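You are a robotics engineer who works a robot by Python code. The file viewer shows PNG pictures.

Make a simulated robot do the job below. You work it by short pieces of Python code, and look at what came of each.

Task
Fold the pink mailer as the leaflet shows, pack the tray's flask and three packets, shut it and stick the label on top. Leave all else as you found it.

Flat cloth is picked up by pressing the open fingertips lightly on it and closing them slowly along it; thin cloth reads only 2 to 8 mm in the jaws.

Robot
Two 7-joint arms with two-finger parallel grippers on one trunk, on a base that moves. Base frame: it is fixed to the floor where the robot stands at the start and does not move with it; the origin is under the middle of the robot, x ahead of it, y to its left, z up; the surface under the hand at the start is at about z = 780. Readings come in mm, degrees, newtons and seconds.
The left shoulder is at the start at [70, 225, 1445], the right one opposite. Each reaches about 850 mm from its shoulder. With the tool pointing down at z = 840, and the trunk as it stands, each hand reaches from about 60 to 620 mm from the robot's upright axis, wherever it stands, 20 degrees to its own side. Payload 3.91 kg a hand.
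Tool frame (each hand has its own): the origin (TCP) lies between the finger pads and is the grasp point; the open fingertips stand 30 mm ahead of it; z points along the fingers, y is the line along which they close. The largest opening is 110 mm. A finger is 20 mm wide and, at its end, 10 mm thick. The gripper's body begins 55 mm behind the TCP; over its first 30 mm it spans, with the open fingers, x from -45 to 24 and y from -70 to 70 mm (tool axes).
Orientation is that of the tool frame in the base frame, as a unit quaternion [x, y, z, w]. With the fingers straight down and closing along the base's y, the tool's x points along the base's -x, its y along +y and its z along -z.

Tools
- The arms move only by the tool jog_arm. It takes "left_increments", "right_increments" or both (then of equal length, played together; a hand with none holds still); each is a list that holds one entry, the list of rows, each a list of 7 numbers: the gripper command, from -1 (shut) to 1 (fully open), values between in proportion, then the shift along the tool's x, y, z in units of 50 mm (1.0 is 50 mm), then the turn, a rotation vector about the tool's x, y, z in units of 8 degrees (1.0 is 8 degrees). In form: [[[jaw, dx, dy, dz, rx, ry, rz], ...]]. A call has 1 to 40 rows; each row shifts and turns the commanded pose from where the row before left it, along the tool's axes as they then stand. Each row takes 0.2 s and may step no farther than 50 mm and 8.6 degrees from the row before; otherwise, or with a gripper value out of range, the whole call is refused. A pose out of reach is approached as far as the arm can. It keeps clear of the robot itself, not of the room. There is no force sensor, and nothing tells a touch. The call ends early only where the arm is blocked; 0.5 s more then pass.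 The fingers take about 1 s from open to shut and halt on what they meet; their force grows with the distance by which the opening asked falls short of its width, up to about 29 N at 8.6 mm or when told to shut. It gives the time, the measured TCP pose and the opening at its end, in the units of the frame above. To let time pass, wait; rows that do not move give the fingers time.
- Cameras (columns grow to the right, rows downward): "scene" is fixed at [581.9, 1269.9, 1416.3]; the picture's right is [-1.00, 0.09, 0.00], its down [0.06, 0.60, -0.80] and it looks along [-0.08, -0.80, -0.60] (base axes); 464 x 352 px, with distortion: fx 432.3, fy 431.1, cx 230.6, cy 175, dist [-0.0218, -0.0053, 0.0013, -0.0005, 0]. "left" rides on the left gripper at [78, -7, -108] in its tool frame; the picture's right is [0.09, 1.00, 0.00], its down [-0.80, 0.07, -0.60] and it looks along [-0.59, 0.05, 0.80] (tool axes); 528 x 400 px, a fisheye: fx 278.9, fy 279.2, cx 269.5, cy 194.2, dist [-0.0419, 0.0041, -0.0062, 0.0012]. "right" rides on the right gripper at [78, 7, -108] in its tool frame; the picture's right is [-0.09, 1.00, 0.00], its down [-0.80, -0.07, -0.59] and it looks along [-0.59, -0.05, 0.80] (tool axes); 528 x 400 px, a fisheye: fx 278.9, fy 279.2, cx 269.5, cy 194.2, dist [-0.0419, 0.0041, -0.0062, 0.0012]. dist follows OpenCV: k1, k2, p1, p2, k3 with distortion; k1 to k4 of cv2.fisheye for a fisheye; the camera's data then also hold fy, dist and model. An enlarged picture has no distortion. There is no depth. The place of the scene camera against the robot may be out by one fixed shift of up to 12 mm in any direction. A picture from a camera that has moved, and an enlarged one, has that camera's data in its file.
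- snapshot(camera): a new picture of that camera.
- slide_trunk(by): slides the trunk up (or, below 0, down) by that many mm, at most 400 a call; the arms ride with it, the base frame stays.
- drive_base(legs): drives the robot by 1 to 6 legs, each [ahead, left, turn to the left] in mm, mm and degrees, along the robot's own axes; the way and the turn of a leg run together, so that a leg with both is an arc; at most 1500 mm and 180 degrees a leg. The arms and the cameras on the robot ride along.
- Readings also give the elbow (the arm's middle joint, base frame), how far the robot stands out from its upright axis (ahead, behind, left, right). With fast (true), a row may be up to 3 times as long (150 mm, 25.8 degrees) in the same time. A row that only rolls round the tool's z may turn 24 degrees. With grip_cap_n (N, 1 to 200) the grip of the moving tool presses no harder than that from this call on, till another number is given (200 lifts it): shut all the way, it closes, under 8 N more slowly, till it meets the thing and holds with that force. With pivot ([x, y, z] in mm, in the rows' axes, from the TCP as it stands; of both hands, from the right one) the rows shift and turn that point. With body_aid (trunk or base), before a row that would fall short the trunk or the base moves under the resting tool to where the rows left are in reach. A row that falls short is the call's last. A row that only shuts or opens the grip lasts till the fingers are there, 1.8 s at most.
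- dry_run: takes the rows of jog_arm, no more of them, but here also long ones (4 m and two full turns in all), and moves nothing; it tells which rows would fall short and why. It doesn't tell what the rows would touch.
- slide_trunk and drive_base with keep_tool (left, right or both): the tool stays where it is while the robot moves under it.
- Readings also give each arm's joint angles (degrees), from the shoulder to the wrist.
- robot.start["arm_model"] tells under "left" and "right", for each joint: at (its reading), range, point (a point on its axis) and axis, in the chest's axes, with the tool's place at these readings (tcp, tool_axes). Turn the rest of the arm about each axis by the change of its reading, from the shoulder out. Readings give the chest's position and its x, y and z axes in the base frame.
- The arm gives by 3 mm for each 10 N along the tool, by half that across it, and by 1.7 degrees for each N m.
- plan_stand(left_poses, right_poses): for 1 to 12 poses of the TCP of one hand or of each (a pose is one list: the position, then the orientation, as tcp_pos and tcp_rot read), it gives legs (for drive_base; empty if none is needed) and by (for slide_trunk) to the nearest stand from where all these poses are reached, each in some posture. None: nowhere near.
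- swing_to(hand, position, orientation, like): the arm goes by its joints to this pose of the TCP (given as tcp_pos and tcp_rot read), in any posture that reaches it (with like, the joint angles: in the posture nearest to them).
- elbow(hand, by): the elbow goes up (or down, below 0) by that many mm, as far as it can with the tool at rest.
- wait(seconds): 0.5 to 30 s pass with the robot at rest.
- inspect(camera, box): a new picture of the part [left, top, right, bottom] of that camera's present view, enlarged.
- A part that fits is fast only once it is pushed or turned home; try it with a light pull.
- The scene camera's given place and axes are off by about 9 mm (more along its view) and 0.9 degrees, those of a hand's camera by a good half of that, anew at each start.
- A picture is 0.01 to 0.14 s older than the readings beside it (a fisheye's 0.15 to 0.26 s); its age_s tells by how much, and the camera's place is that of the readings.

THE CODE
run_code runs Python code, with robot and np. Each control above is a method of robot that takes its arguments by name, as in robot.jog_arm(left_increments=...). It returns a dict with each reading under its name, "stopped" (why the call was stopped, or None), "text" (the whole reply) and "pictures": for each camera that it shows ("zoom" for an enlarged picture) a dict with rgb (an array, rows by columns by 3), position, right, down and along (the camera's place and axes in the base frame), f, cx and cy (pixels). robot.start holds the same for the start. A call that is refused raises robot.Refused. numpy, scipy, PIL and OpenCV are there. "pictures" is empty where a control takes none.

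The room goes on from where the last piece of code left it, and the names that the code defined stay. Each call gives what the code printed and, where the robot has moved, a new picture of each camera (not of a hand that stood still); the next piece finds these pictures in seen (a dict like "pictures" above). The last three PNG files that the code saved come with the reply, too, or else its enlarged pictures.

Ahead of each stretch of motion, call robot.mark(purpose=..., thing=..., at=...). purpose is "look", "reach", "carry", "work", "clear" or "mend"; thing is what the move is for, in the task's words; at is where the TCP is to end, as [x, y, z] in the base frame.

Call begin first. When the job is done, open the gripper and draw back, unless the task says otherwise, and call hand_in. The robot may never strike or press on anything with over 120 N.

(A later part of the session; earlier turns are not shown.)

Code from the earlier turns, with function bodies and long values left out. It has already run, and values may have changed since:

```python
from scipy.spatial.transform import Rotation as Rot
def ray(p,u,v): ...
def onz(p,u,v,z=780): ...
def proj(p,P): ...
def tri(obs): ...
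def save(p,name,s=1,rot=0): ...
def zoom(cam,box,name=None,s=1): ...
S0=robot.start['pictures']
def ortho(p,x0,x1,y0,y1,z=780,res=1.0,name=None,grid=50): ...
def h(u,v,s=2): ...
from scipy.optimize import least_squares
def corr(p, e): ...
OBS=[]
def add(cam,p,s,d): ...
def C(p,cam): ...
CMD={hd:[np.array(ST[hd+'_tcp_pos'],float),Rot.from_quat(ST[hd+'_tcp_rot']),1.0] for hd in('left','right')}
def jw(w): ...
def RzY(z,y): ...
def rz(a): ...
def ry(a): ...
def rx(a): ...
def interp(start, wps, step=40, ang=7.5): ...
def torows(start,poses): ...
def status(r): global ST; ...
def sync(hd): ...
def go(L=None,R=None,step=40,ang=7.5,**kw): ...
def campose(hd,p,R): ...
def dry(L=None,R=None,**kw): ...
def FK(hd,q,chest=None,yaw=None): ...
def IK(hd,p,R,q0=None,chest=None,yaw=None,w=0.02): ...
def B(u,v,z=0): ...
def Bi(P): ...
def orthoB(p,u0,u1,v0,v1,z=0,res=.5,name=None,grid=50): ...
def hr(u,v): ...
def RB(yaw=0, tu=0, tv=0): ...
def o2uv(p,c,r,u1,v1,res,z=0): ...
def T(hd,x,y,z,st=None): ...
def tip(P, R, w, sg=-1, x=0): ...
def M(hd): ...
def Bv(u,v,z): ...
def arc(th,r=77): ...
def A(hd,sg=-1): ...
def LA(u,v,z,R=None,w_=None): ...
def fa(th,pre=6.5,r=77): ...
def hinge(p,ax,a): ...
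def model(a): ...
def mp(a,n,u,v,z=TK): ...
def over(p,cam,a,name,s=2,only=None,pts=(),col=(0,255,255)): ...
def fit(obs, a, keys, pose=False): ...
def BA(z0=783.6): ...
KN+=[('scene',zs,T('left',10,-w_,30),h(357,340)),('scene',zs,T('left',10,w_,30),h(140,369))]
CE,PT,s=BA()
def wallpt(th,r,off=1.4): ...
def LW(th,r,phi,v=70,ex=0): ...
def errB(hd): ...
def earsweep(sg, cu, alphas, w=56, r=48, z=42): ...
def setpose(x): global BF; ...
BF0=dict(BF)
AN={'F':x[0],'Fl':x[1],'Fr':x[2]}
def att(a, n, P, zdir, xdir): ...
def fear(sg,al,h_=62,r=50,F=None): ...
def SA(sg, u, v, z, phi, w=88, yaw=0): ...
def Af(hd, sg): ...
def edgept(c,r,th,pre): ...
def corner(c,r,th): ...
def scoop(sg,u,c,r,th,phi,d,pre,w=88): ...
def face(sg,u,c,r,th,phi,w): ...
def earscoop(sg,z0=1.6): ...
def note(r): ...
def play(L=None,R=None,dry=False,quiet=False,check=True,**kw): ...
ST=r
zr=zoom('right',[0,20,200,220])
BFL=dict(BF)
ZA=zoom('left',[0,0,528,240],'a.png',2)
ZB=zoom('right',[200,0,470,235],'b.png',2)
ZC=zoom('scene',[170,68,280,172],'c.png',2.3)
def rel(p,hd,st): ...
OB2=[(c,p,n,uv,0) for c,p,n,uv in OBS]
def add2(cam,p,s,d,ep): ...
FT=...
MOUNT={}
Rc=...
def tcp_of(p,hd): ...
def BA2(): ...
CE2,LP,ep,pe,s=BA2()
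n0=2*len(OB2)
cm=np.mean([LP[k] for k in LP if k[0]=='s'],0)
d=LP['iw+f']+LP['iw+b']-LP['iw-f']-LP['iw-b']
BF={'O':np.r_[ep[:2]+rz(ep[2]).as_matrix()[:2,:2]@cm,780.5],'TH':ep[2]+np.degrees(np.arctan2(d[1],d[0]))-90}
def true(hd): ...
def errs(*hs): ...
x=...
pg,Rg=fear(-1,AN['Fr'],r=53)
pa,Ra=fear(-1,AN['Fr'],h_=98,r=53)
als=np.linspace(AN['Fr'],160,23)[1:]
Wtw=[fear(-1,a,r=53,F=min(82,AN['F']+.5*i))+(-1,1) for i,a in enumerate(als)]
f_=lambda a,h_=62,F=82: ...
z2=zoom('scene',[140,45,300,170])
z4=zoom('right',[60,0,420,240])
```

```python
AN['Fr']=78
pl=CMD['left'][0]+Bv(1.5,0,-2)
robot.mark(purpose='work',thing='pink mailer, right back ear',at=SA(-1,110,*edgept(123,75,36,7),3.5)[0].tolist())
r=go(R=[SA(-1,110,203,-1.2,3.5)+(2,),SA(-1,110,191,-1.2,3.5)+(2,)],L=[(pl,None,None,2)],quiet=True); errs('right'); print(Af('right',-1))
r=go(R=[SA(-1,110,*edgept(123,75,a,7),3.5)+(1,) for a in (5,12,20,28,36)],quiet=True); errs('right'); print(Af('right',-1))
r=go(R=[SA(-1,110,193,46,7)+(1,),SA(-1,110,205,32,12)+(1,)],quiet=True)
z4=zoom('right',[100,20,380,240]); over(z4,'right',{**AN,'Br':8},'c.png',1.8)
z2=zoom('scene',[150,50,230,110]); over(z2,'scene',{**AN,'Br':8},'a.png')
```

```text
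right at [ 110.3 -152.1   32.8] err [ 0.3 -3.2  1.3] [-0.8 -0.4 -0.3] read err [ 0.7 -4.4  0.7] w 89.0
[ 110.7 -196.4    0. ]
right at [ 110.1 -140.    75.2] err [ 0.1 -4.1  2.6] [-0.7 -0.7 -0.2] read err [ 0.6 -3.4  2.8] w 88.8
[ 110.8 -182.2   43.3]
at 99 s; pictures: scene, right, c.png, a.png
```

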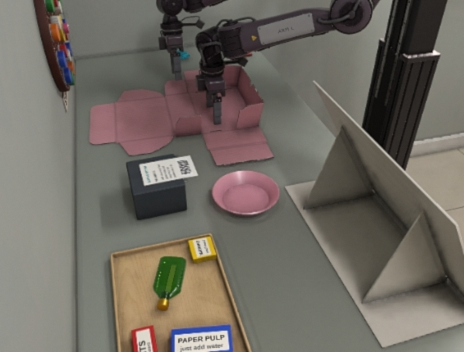

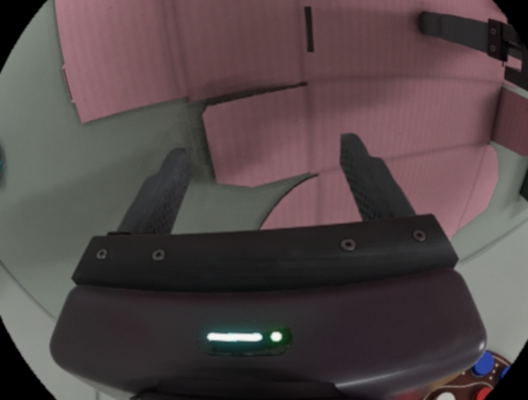

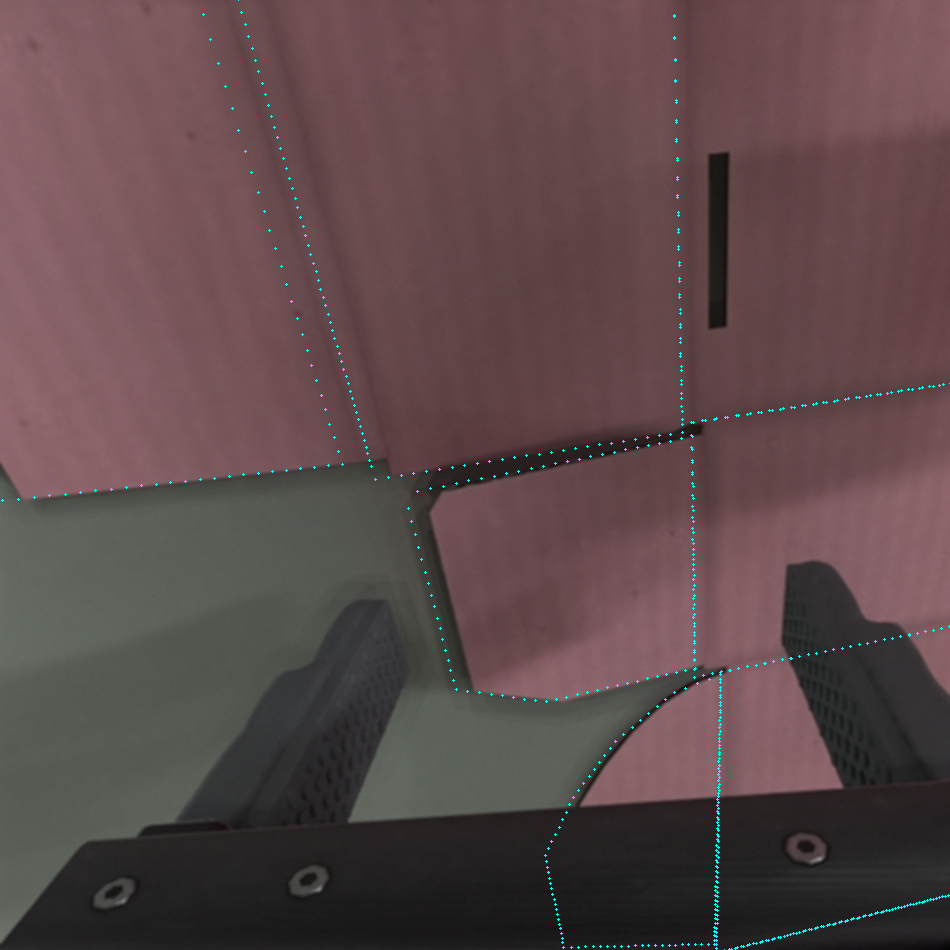

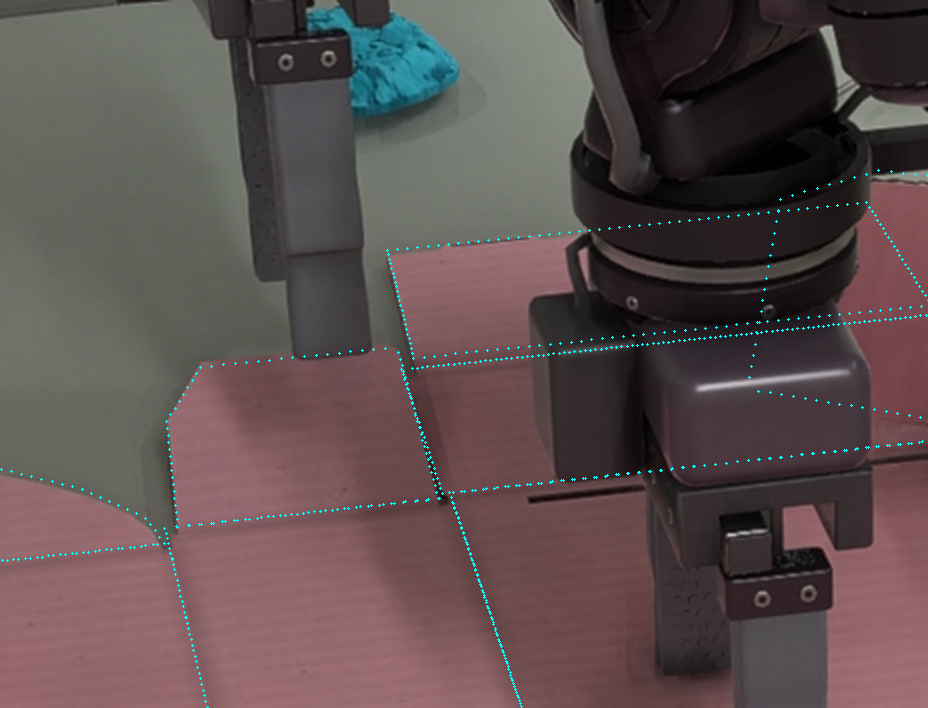

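```python
BF={'O':B(0,2.8,0),'TH':BF['TH']}
sg=-1;c=122.8
W0=[SA(sg,110,204,14,18)+(1,),SA(sg,110,202,3.5,20)+(1,),SA(sg,110,190,3.5,20)+(2,)]
W1=[scoop(sg,110,c,74,17,24,9,3.5),scoop(sg,110,c,74,27,27,10,3.5),scoop(sg,110,c,74,41,28,14,2)]
W2=[face(sg,110,c,55,62,28,80),face(sg,110,c,56,82,26,70),face(sg,110,c,57,102,24,60),face(sg,110,c,58,122,22,50),face(sg,110,c,58,141,20,50)]
W3=[face(sg,110,c,58,156,18,50)]
robot.mark(purpose='work',thing='pink mailer, right back ear',at=W3[-1][0].tolist())
r=go(R=W0+W1,quiet=True); errs('right')
z4=zoom('right',[100,20,380,240],'b.png',1.4)
print(dry(R=W2+W3)['text'])
```

```text
right at [ 110.1 -144.8   83.9] err [0.1 1.4 0.3] [-0.3 -0.3 -0.2] read err [-0.2 -0.4 -0.1] w 88.1
every row is in reach
at 101 s; pictures: scene, right, b.png
```

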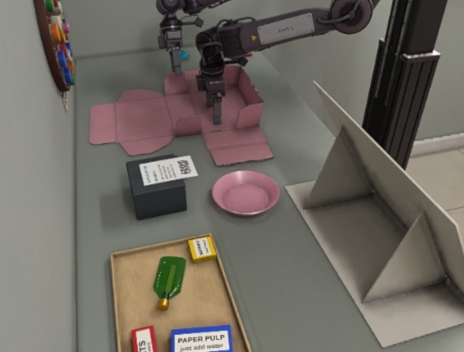

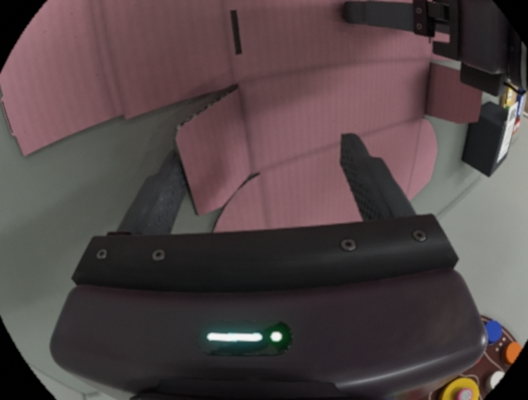

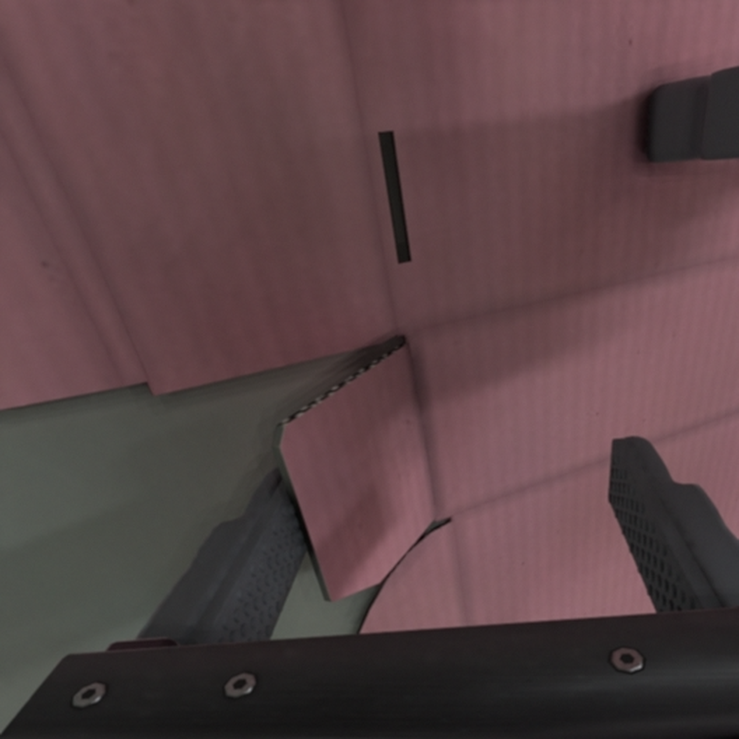

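```python
r=go(R=W2,quiet=True); errs('right')
if np.linalg.norm(errB('right'))<4.5:
    r=go(R=W3,quiet=True); errs('right')
def backgrip(th,tu,a=51,b=49,v=-122,dz=0):
    t=np.radians(th); R=RB(0,tu); piv=B(79+a*np.cos(t)-b*np.sin(t),v,1.4+a*np.sin(t)+b*np.cos(t)+dz)
    return piv-R.apply([0,0,17]),R
robot.mark(purpose='reach',thing='pink mailer, right back ear (to raise the back wall)',at=backgrip(0,0)[0].tolist())
r=go(R=[face(sg,113,c,58,135,16,50),face(sg,118,c,56,112,10,48),face(sg,124,c,50,92,4,44),backgrip(0,0)+(jw(34),1)],quiet=True); errs()
z4=zoom('right',[100,20,380,240]); over(z4,'right',{**AN,'Br':80},'c.png',1.8)
z2=zoom('scene',[130,40,280,175]); over(z2,'scene',{**AN,'Br':80},'a.png')
Wup=[backgrip(th,tu)+(-1,1) for th,tu in zip(np.linspace(0,85,12)[1:],np.linspace(0,25,12)[1:])]
print(dry(R=Wup)['text'])
```

```text
right at [109.9 -63.2  77.6] err [-0.1  2.2  1.9] [-0.4 -0.3 -0.2] read err [0.4 1.7 0.3] w 49.9
right at [110.1 -55.8  62.4] err [ 0.1  0.1 -0.2] [-0.1 -0.4 -0.1] read err [ 0.2  0.5 -1. ] w 49.9
left at [31.3 31.5 32.9] err [ 2.8 -1.7  7.6] [-0.2 -0.1  0.1] read err [ 1.5 -1.1  6.9] w 91.5
right at [ 129.9 -121.5   70.5] err [-0.1  0.5  3.1] [ 0.  -0.2 -0.1] read err [-1.3 -0.2  2. ] w 34.0
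every row is in reach
at 104 s; pictures: scene, right, c.png, a.png
```

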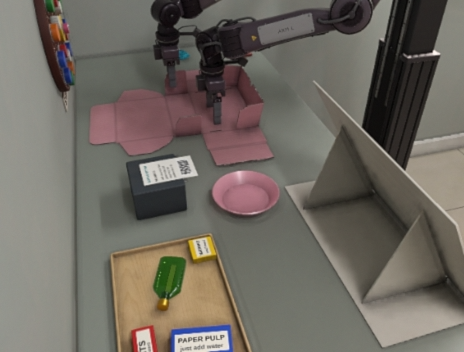

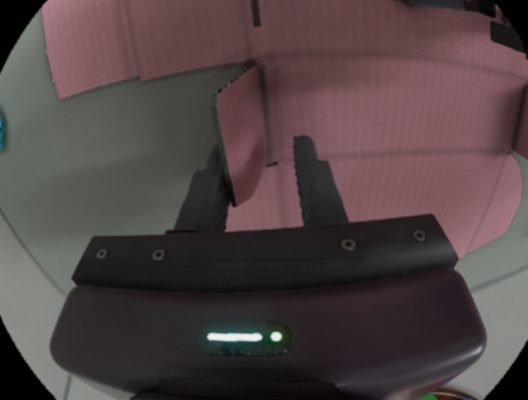

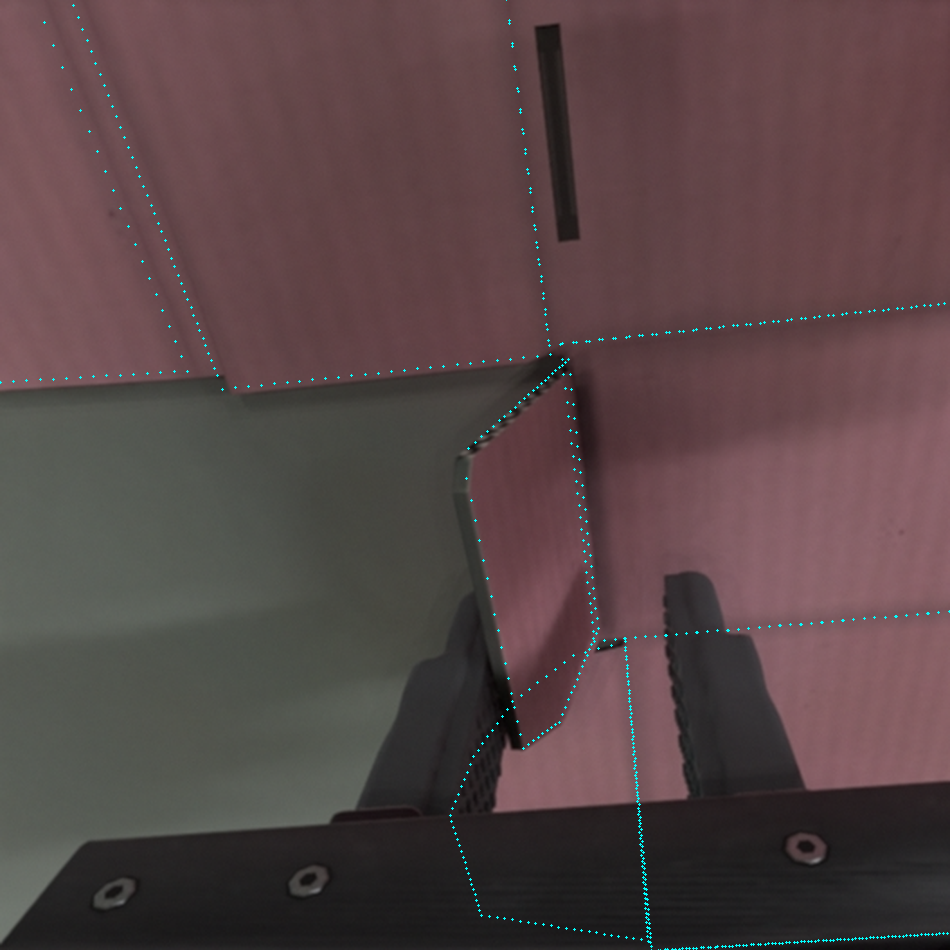

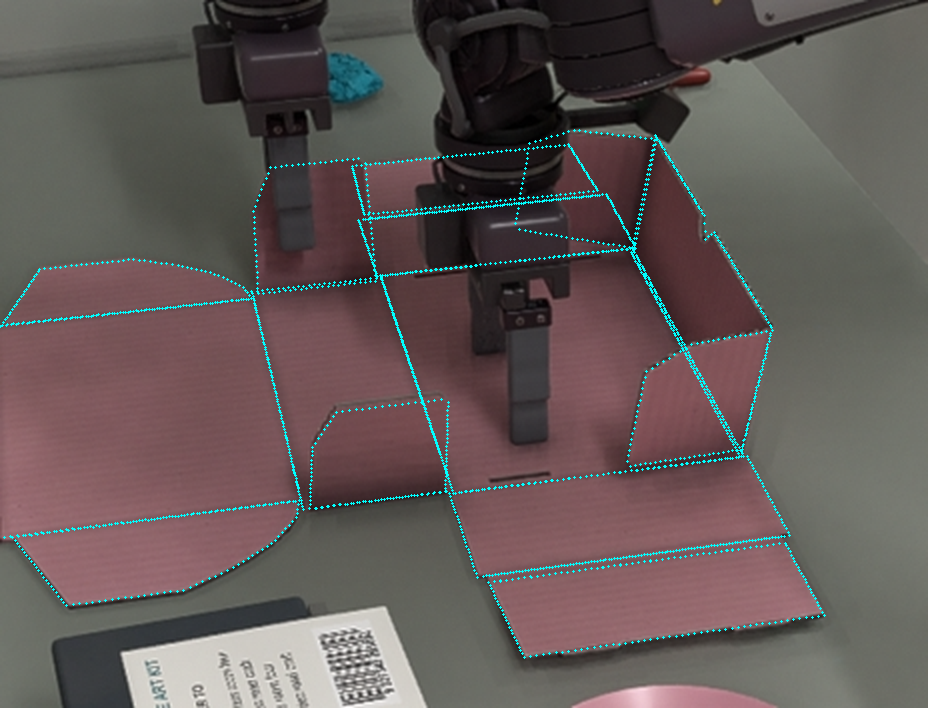

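```python
AN['Br']=88
p_,R_=backgrip(0,0,v=-122.5,dz=-1.5)
r=go(R=[(p_,R_,-1,1),(p_,R_,-1,1)],grip_cap_n=8,quiet=True); errs('right')
Wup=[backgrip(th,tu,v=-122.5)+(-1,1) for th,tu in zip(np.linspace(0,85,12)[1:],np.linspace(0,25,12)[1:])]
robot.mark(purpose='work',thing='pink mailer, back wall',at=Wup[-1][0].tolist())
if ST['right_grip_width']<6:
    r=go(R=Wup[:6],quiet=True); errs()
z2=zoom('scene',[60,10,280,175]); over(z2,'scene',{**AN,'B':46},'a.png')
z4=zoom('right',[100,20,380,240]); over(z4,'right',{**AN,'B':46},'c.png',1.6)
```

```text
right at [ 129.3 -122.8   66.7] err [-0.7 -0.3  0.8] [ 0.1 -0.1 -0.2] read err [-0.  -0.3  0.8] w 19.2
at 107 s; pictures: scene, right, a.png, c.png
```

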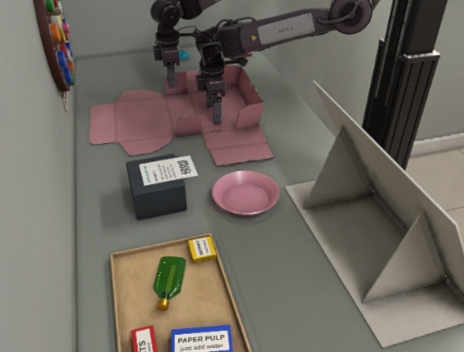

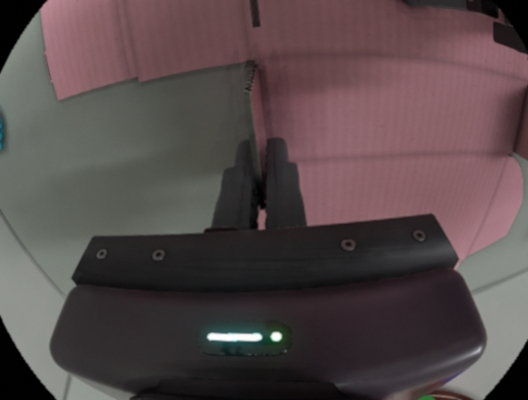

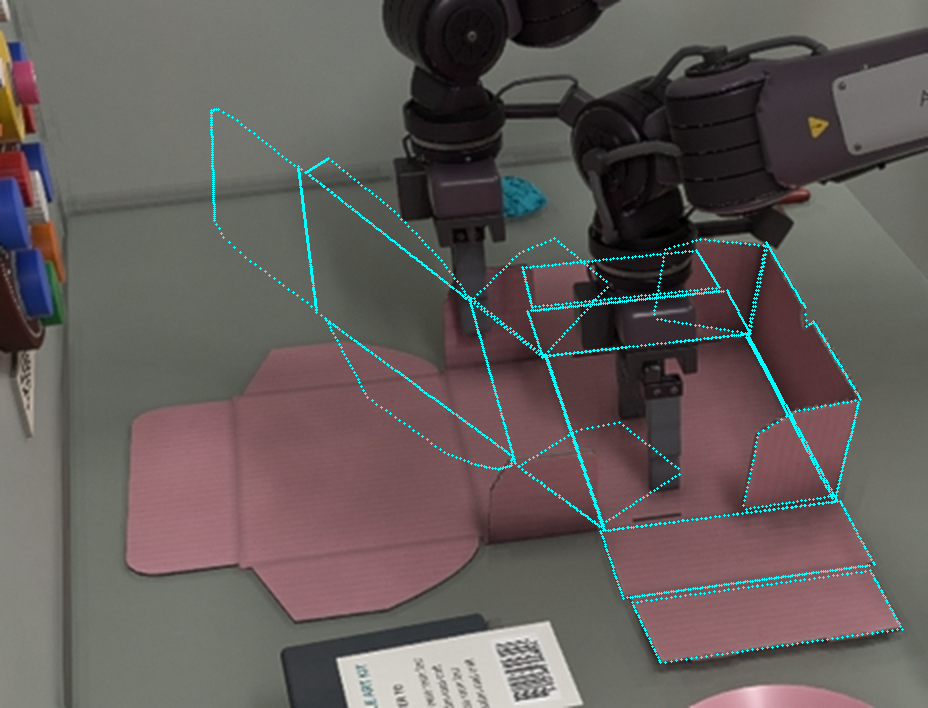

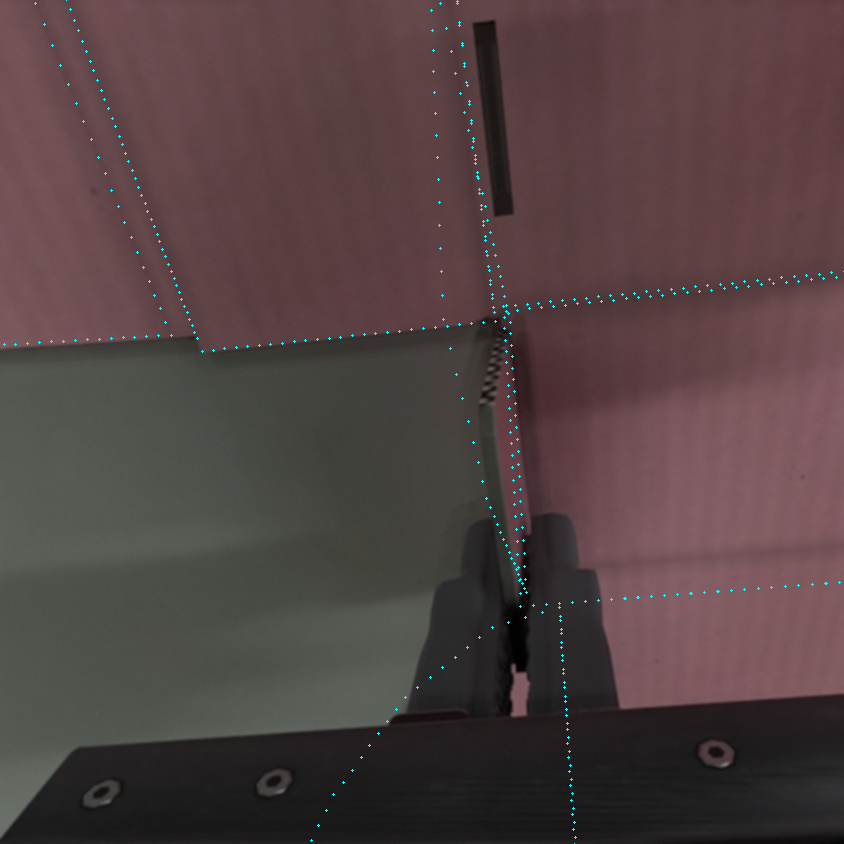

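```python
r=robot.wait(seconds=1.0); ST=r; print(r['right_grip_width'])
if ST['right_grip_width']<3.6:
    r=go(R=Wup[:6],quiet=True); errs()
z2=zoom('scene',[60,10,280,175]); over(z2,'scene',{**AN,'B':46},'a.png')
z4=zoom('right',[100,20,380,240]); over(z4,'right',{**AN,'B':46},'c.png',1.6)
```

```text
2.8
left at [31.7 31.6 32.7] err [ 3.2 -1.6  7.4] [-0.1  0.  -0.4] read err [ 1.5 -0.8  7. ] w 91.8
right at [  75.9 -125.    89.3] err [ 1.2 -2.5  0.7] [-0.1 -0.8 -0.5] read err [ 1.9 -2.7 -0.5] w 2.8
at 109 s; pictures: scene, right, a.png, c.png
```

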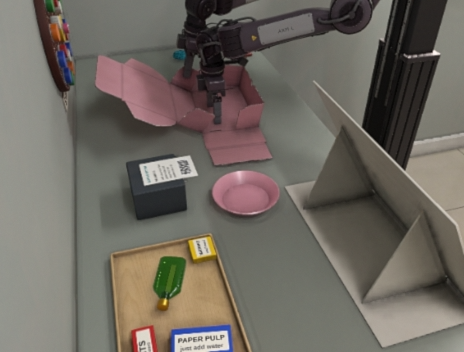

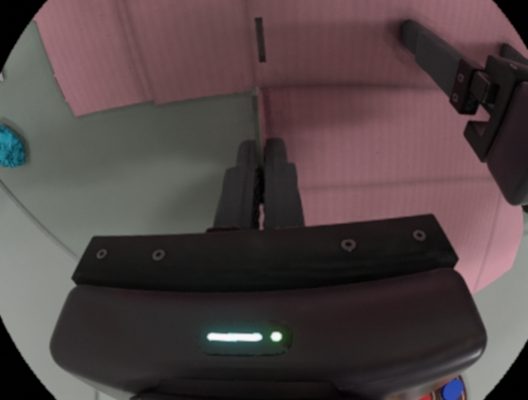

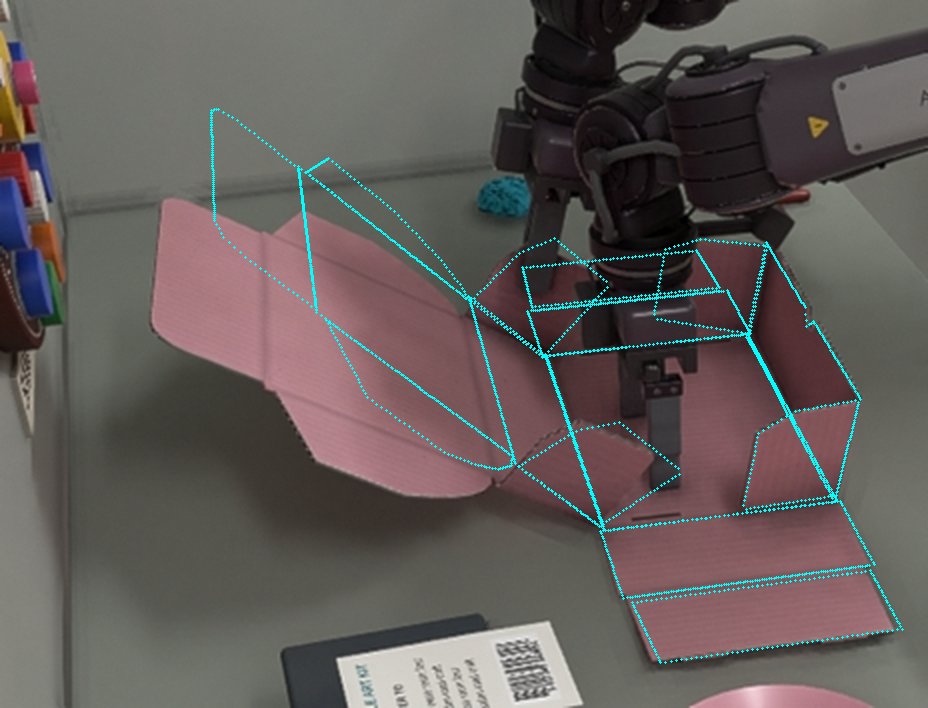

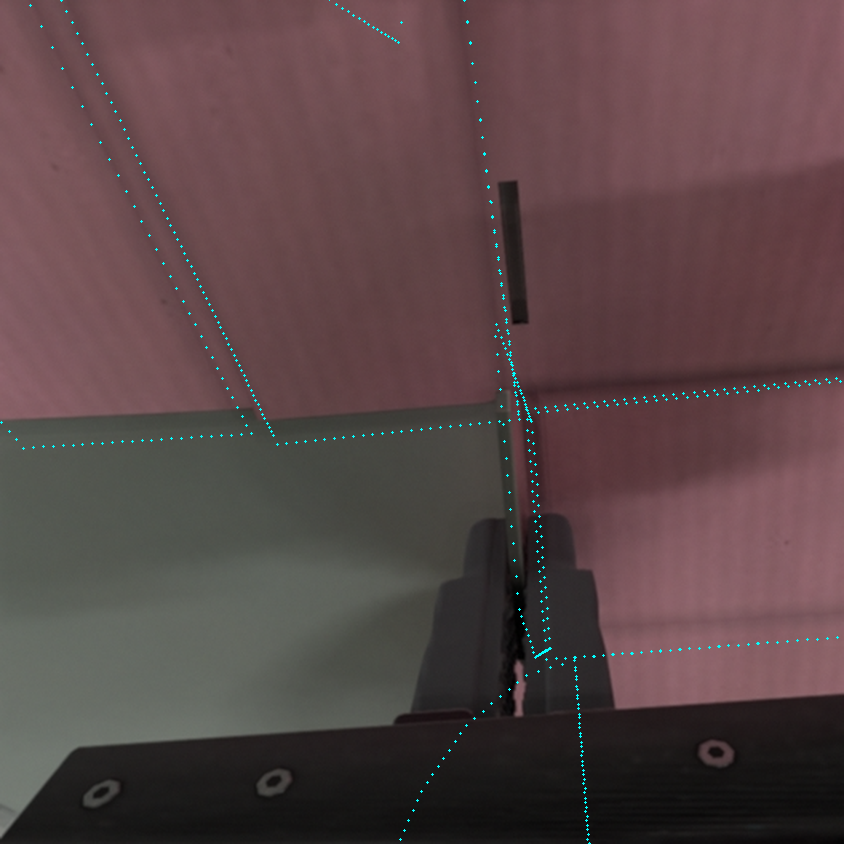

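```python
z2=zoom('scene',[120,40,280,175],'a.png',2.2)
z3=zoom('scene',[165,55,215,105],'b.png',1.6)
z5=zoom('left',[0,100,250,260],'c.png',1.6)
```

```text
at 109 s; pictures: a.png, b.png, c.png
```

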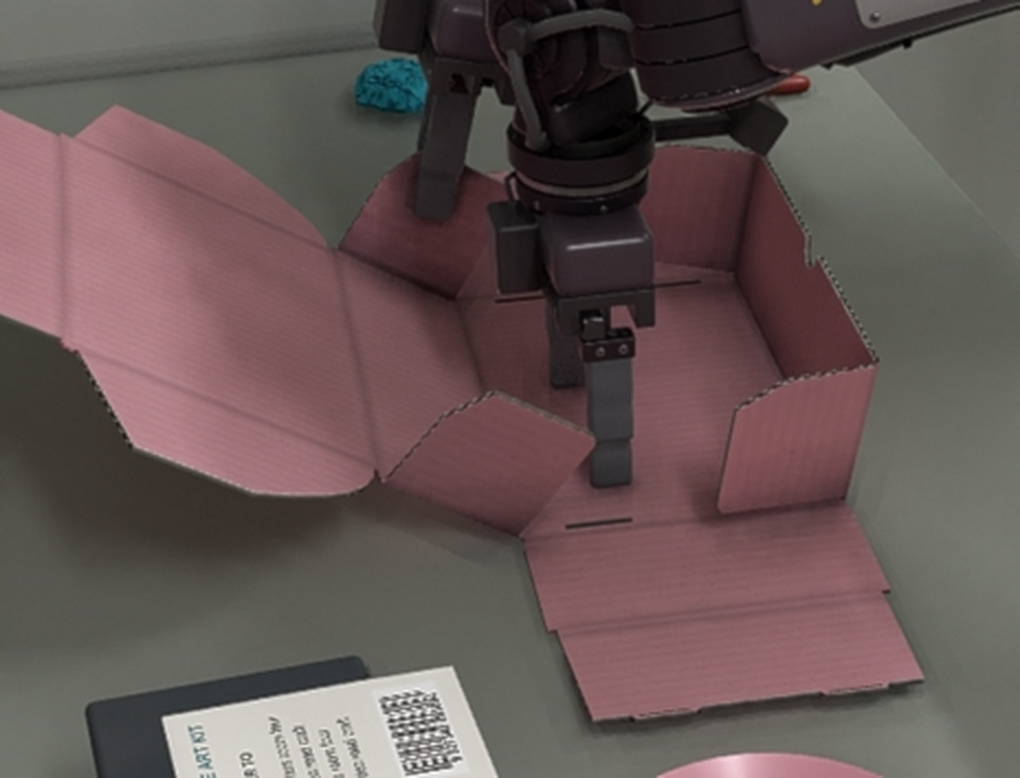

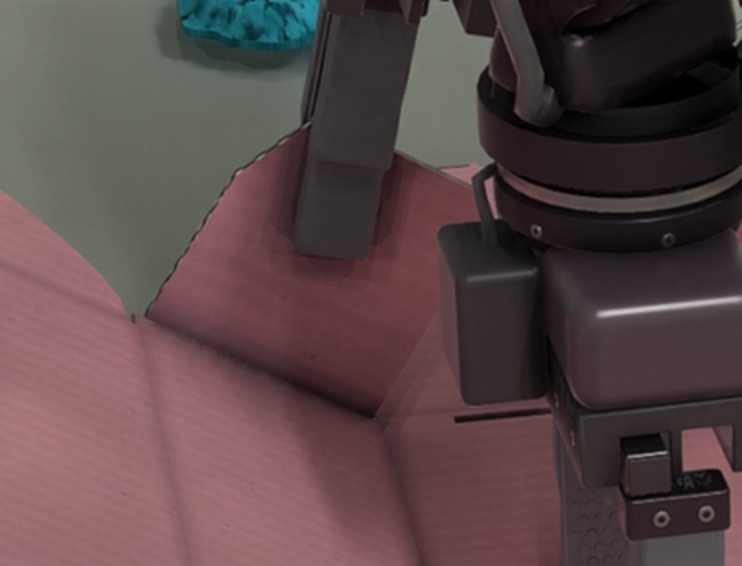

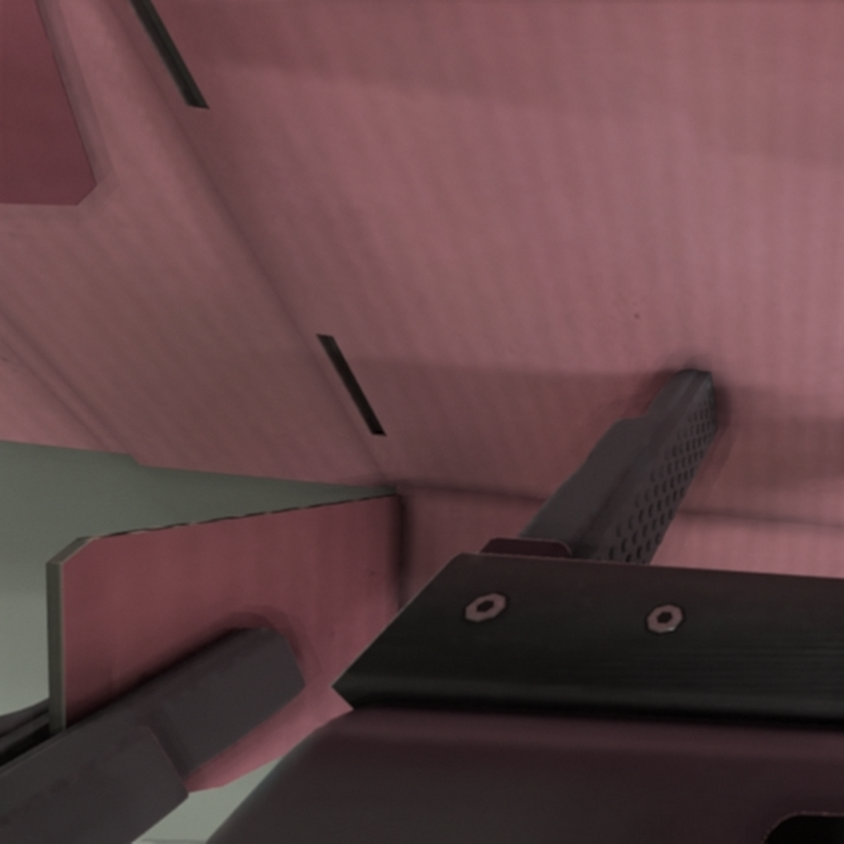

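```python
ob=[(z2,'scene',2.2,uv,n,u,v) for uv,n,u,v in [((566,527),'base',57.7,119),((631,520),'base',25.6,119),((496,301),'base',57.7,-119),((699,282),'base',-57.7,-119),((546,629),'Sl',81,203),((890,590),'Sl',-81,203),((339,249),'B',157,-122),((382,478),'B',157,122),((62,134),'L',312,-114),((63,344),'L',312,114),((876,360),'F',-156,122.5)]]
ob+=[(z5,'left',1.6,uv,n,u,v) for uv,n,u,v in [((198,107),'base',-25.6,-119),((324,335),'base',25.6,-119),((379,435),'base',57.7,-119)]]
x=fit(ob,{**AN,'B':32},['B','L','F'],True); setpose(x); AN['B'],AN['L'],AN['F']=x[:3]
def earlocal(P,th):
    q=Bi(P); t=np.radians(th); du,dz=q[0]-79,q[2]-1.4; return du*np.cos(t)+dz*np.sin(t),-du*np.sin(t)+dz*np.cos(t),q[1]
Pt,Rt=true('right')
print(earlocal(Pt+Rt.apply([0,0,15]),AN['B']),earlocal(CMD['right'][0]+CMD['right'][1].apply([0,0,15]),AN['B']),rz(-BF['TH']).apply(Rt.apply([0,1,0])))
```

```text
{'B': 32.4, 'L': -1.4, 'F': 79.4, 'du': -1.7, 'dv': -0.7, 'dth': -1.1} res [ 0.  1.  1.  0. -3.  1. -2. -0.  1.  2.  2. -1. -9. -4. -1. -2. -7. -2.
 -2. -2. -0.  1. -0. -5.  2. -1.  2. -2.]
{'O': array([503. , 139. , 780.5]), 'TH': np.float64(6.602087366744855)}
(np.float64(43.375029752440625), np.float64(59.432291759689775), np.float64(-122.78671415912582)) (np.float64(41.738594403309946), np.float64(59.57501954905326), np.float64(-120.23579044731305)) [-0.  1. -0.]
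at 109 s; pictures: none, as the robot has not moved
```

```python
def bg(th,tu,a,b,v=-122):
    t=np.radians(th); R=RB(0,tu); piv=B(79+a*np.cos(t)-b*np.sin(t),v,1.4+a*np.sin(t)+b*np.cos(t))
    return (piv-R.apply([0,0,15]),R,-1,1)
r=go(R=[(None,None,-1,1)],grip_cap_n=18,quiet=True)
robot.mark(purpose='work',thing='pink mailer, back wall',at=bg(85,30,42,59)[0].tolist())
r=go(R=[bg(th,tu,42,59) for th,tu in zip(np.linspace(32.4,62,5)[1:],np.linspace(13.6,23,5)[1:])],quiet=True); errs()
z2=zoom('scene',[110,10,290,175]); over(z2,'scene',{**AN,'B':62},'a.png')
z5=zoom('left',[0,60,250,260],'c.png',1.5)
```

```text
left at [32.3 33.5 32.7] err [ 2.8 -0.9  7.4] [-0.1  0.  -0.3] read err [ 1.1 -0.2  7. ] w 91.8
right at [  43.2 -122.3   83.8] err [ 2.4 -0.3  3.8] [-0.1 -1.1 -1.1] read err [ 2.3 -1.1  3.7] w 2.6
at 111 s; pictures: scene, right, a.png, c.png
```

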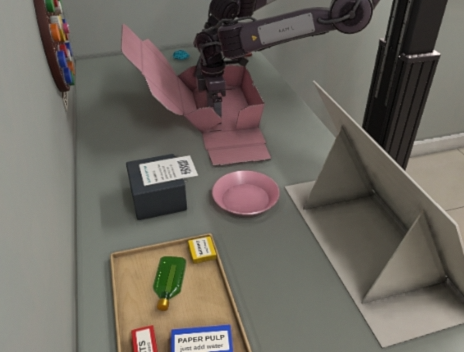

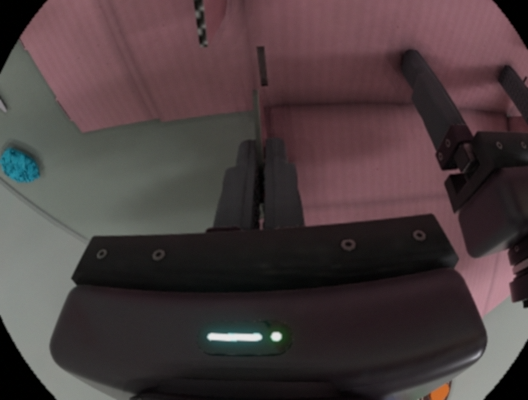

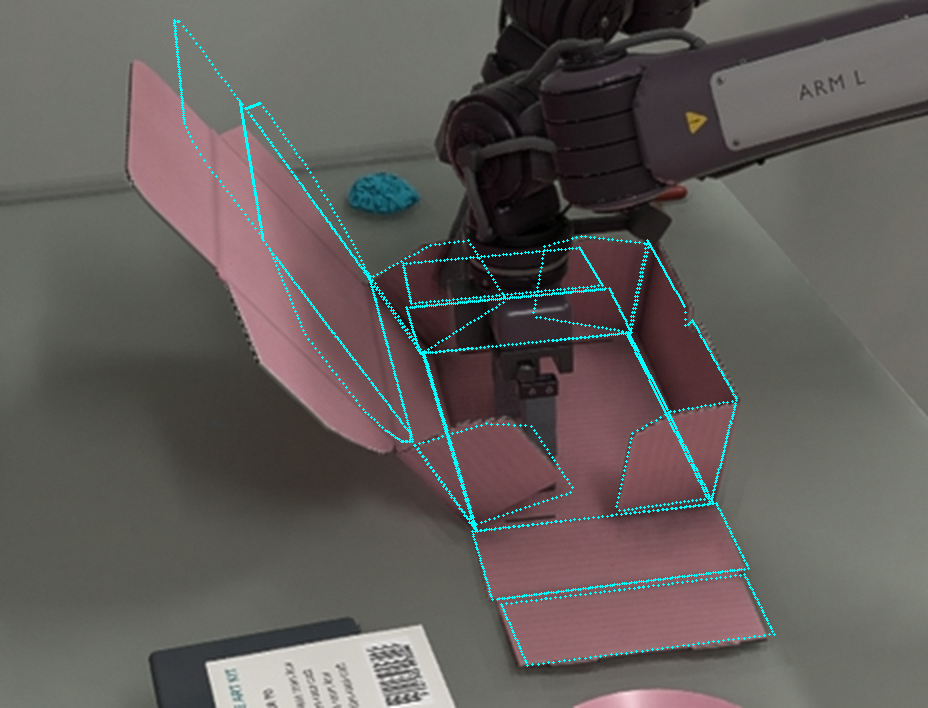

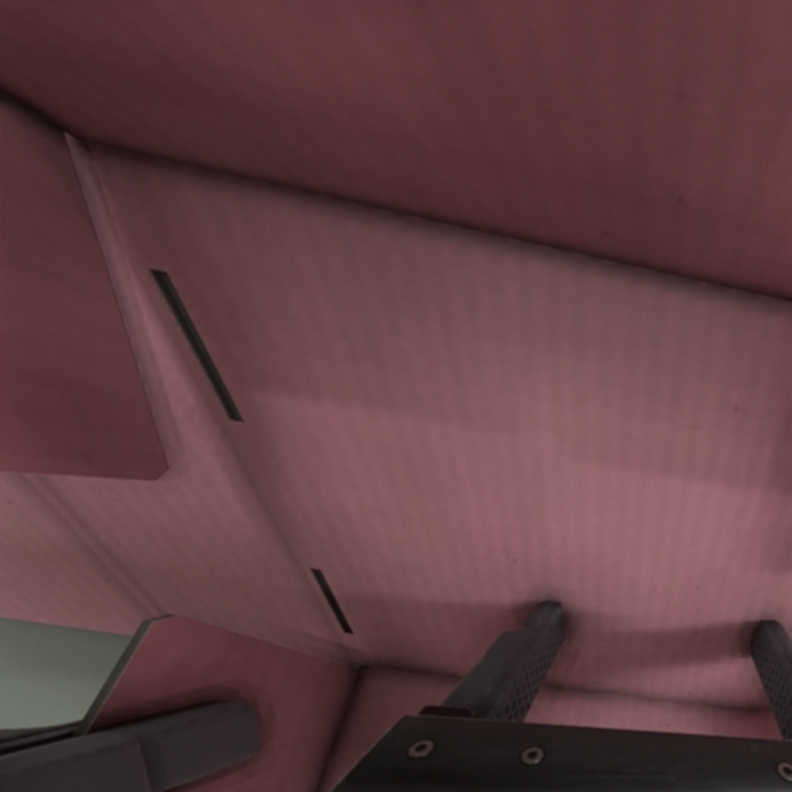

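```python
ob=[(z2,'scene',2,uv,n,u,v) for uv,n,u,v in [((506,521),'base',57.7,119),((555,517),'base',25.6,119),((489,598),'Sl',81,203),((745,571),'Sl',-81,203),((396,451),'B',157,122),((214,132),'L',312,-114),((217,273),'L',312,114),((735,402),'F',-156,122.5)]]
ob+=[(z5,'left',1.5,uv,n,u,v) for uv,n,u,v in [((158,270),'base',-57.7,-119),((236,420),'base',-25.6,-119),((316,569),'base',25.6,-119),((349,632),'base',57.7,-119)]]
x=fit(ob,{**AN,'B':52},['B','L','F'],True); setpose(x); AN['B'],AN['L'],AN['F']=x[:3]
Pt,Rt=true('right')
for z_ in (30,15,0):
    print(z_,[np.round(earlocal(Pt+Rt.apply([x_,0,z_]),AN['B']),1) for x_ in(-10,10)])
print(np.round(earlocal(CMD['right'][0]+CMD['right'][1].apply([0,0,15]),AN['B']),1))
```

```text
{'B': 52.8, 'L': 0.3, 'F': 80.3, 'du': -2.5, 'dv': 1.3, 'dth': -1.2} res [-0.  1. -0. -0. -0.  0.  2. -1. -0. -0. -6. -5.  0. -2.  0. -2.  0. -0.
  1. -2.  0. -1.  1.  0.]
{'O': array([500.3, 140. , 780.5]), 'TH': np.float64(5.401157855783705)}
30 [array([  41.3,   43.2, -122.6]), array([  23.8,   52.8, -122.7])]
15 [array([  48.6,   56.4, -122.6]), array([  31. ,   66. , -122.7])]
0 [array([  55.8,   69.5, -122.6]), array([  38.2,   79.1, -122.7])]
[  35.    61.  -122.3]
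at 111 s; pictures: none, as the robot has not moved
```

```python
def bg(th,tu,a,b,v=-122.3):
    t=np.radians(th); R=RB(0,tu); piv=B(79+a*np.cos(t)-b*np.sin(t),v,1.4+a*np.sin(t)+b*np.cos(t))
    return (piv,R,-1,1)
print(np.round(earlocal(CMD['right'][0],AN['B']),1))
robot.mark(purpose='work',thing='pink mailer, back wall',at=bg(85,27,46,74)[0].tolist())
r=go(R=[bg(th,tu,45.5,74.3) for th,tu in zip(np.linspace(55,85,6)[1:],np.linspace(23,27,6)[1:])],quiet=True); errs()
z2=zoom('scene',[120,0,300,180]); over(z2,'scene',{**AN,'B':82},'a.png')
z5=zoom('left',[0,60,250,260],'c.png',1.5)
z4=zoom('right',[100,0,380,240],'b.png',1.5)
```

```text
[  42.5   74.  -122.4]
left at [34.1 32.9 32.8] err [ 2.8 -0.9  7.5] [-0.1  0.  -0.3] read err [ 1.1 -0.2  7. ] w 91.8
right at [  11.3 -121.5   58.5] err [2.4 0.8 5.3] [-0.2 -1.5 -0.7] read err [1.3 0.  5.7] w 2.6
at 113 s; pictures: scene, right, a.png, c.png, b.png
```

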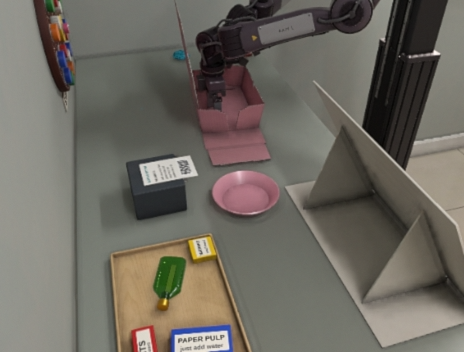

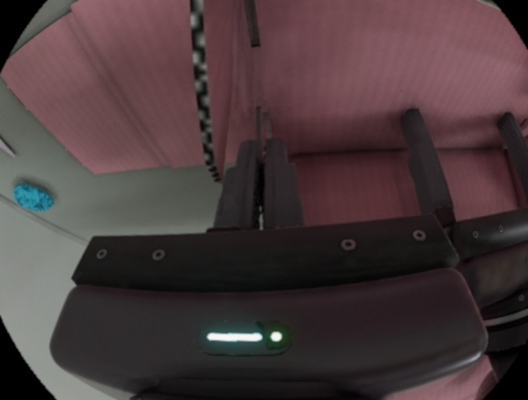

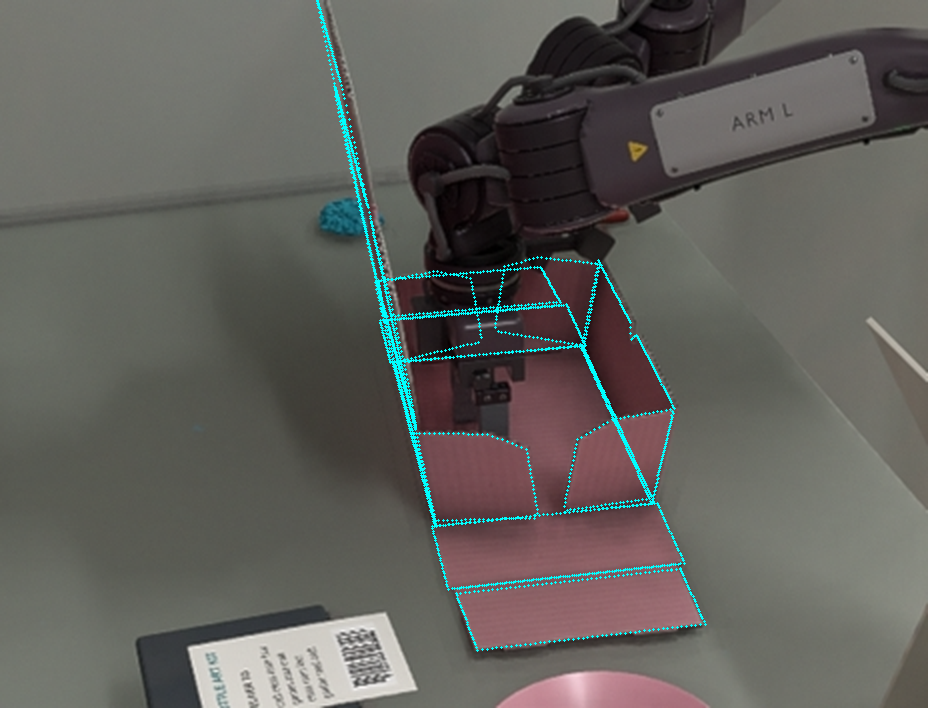

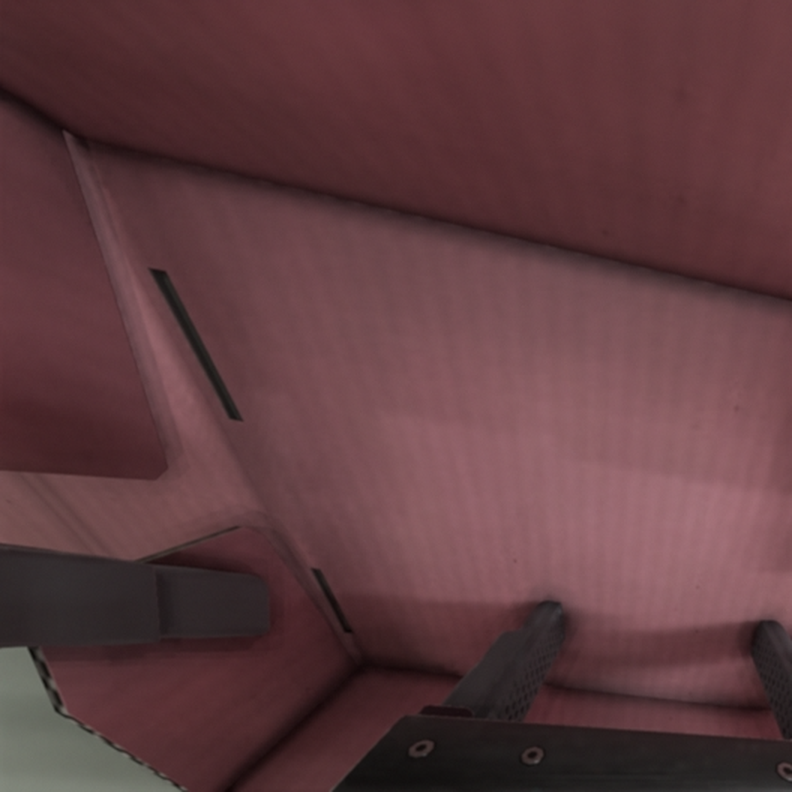

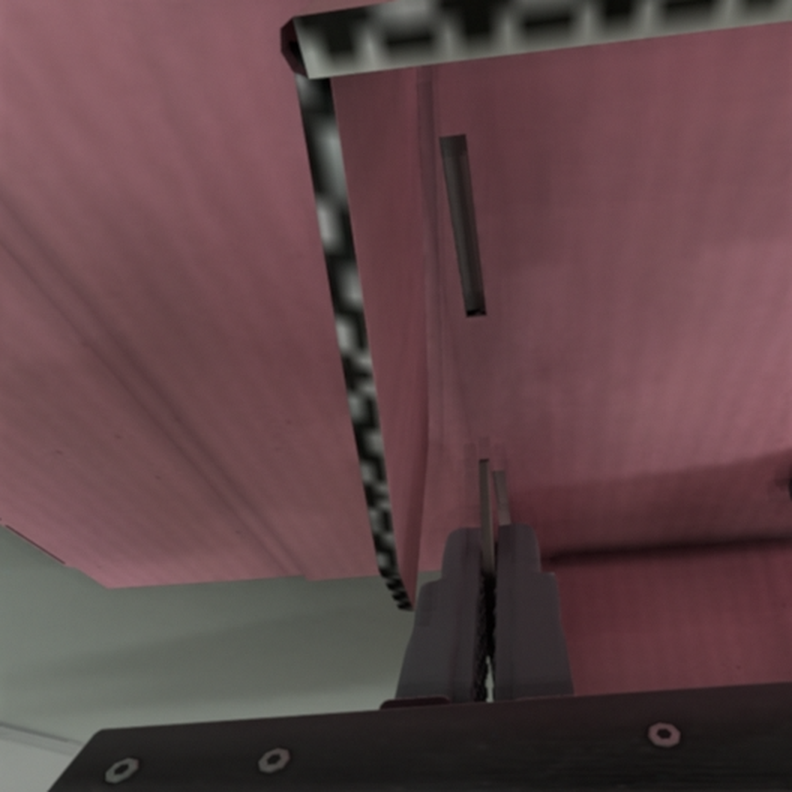

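```python
AN.update(B=83,L=0,Bl=72,Br=90)
def about(pose,P,ax,deg):
    Q=Rot.from_rotvec(np.array(ax)*np.radians(deg)); return (P+Q.apply(pose[0]-P),Q*pose[1])
RH0=(CMD['right'][0].copy(),CMD['right'][1])
def rhold(d): return about(RH0,B(79,0,1.4),Bv(0,-1,0),d)+(-1,)
robot.mark(purpose='reach',thing='pink mailer, left side flap',at=SA(1,10,289,14,15)[0].tolist())
Wl=[(B(28,36,60),RB(0,2),jw(88),1),(B(15,50,118),RB(0,10),jw(88),2),(B(12,130,124),RB(0,10,-4),jw(88),2),(B(10,215,116),RB(0,8,-10),jw(88),2),SA(1,10,291,40,15)+(2,),SA(1,10,291,16,15)+(1,)]
r=go(L=Wl,R=[rhold(0)+(3,),rhold(-7)+(5,)],grip_cap_n=200,quiet=True); errs()
z2=zoom('scene',[150,30,300,180]); over(z2,'scene',{**AN,'B':76},'a.png')
z4=zoom('left',[60,0,420,240]); over(z4,'left',{**AN,'B':76},'c.png',1.8)
```

```text
left at [ 12.  257.7  58.1] err [2.  1.5 1.7] [-0.1 -0.1 -0.2] read err [0.3 1.6 1.3] w 87.8
right at [  16.  -119.4   65.6] err [0.2 2.9 4.2] [ 0.  -1.1 -0.4] read err [2.1 1.9 3.4] w 2.2
at 115 s; pictures: scene, right, left, a.png, c.png
```

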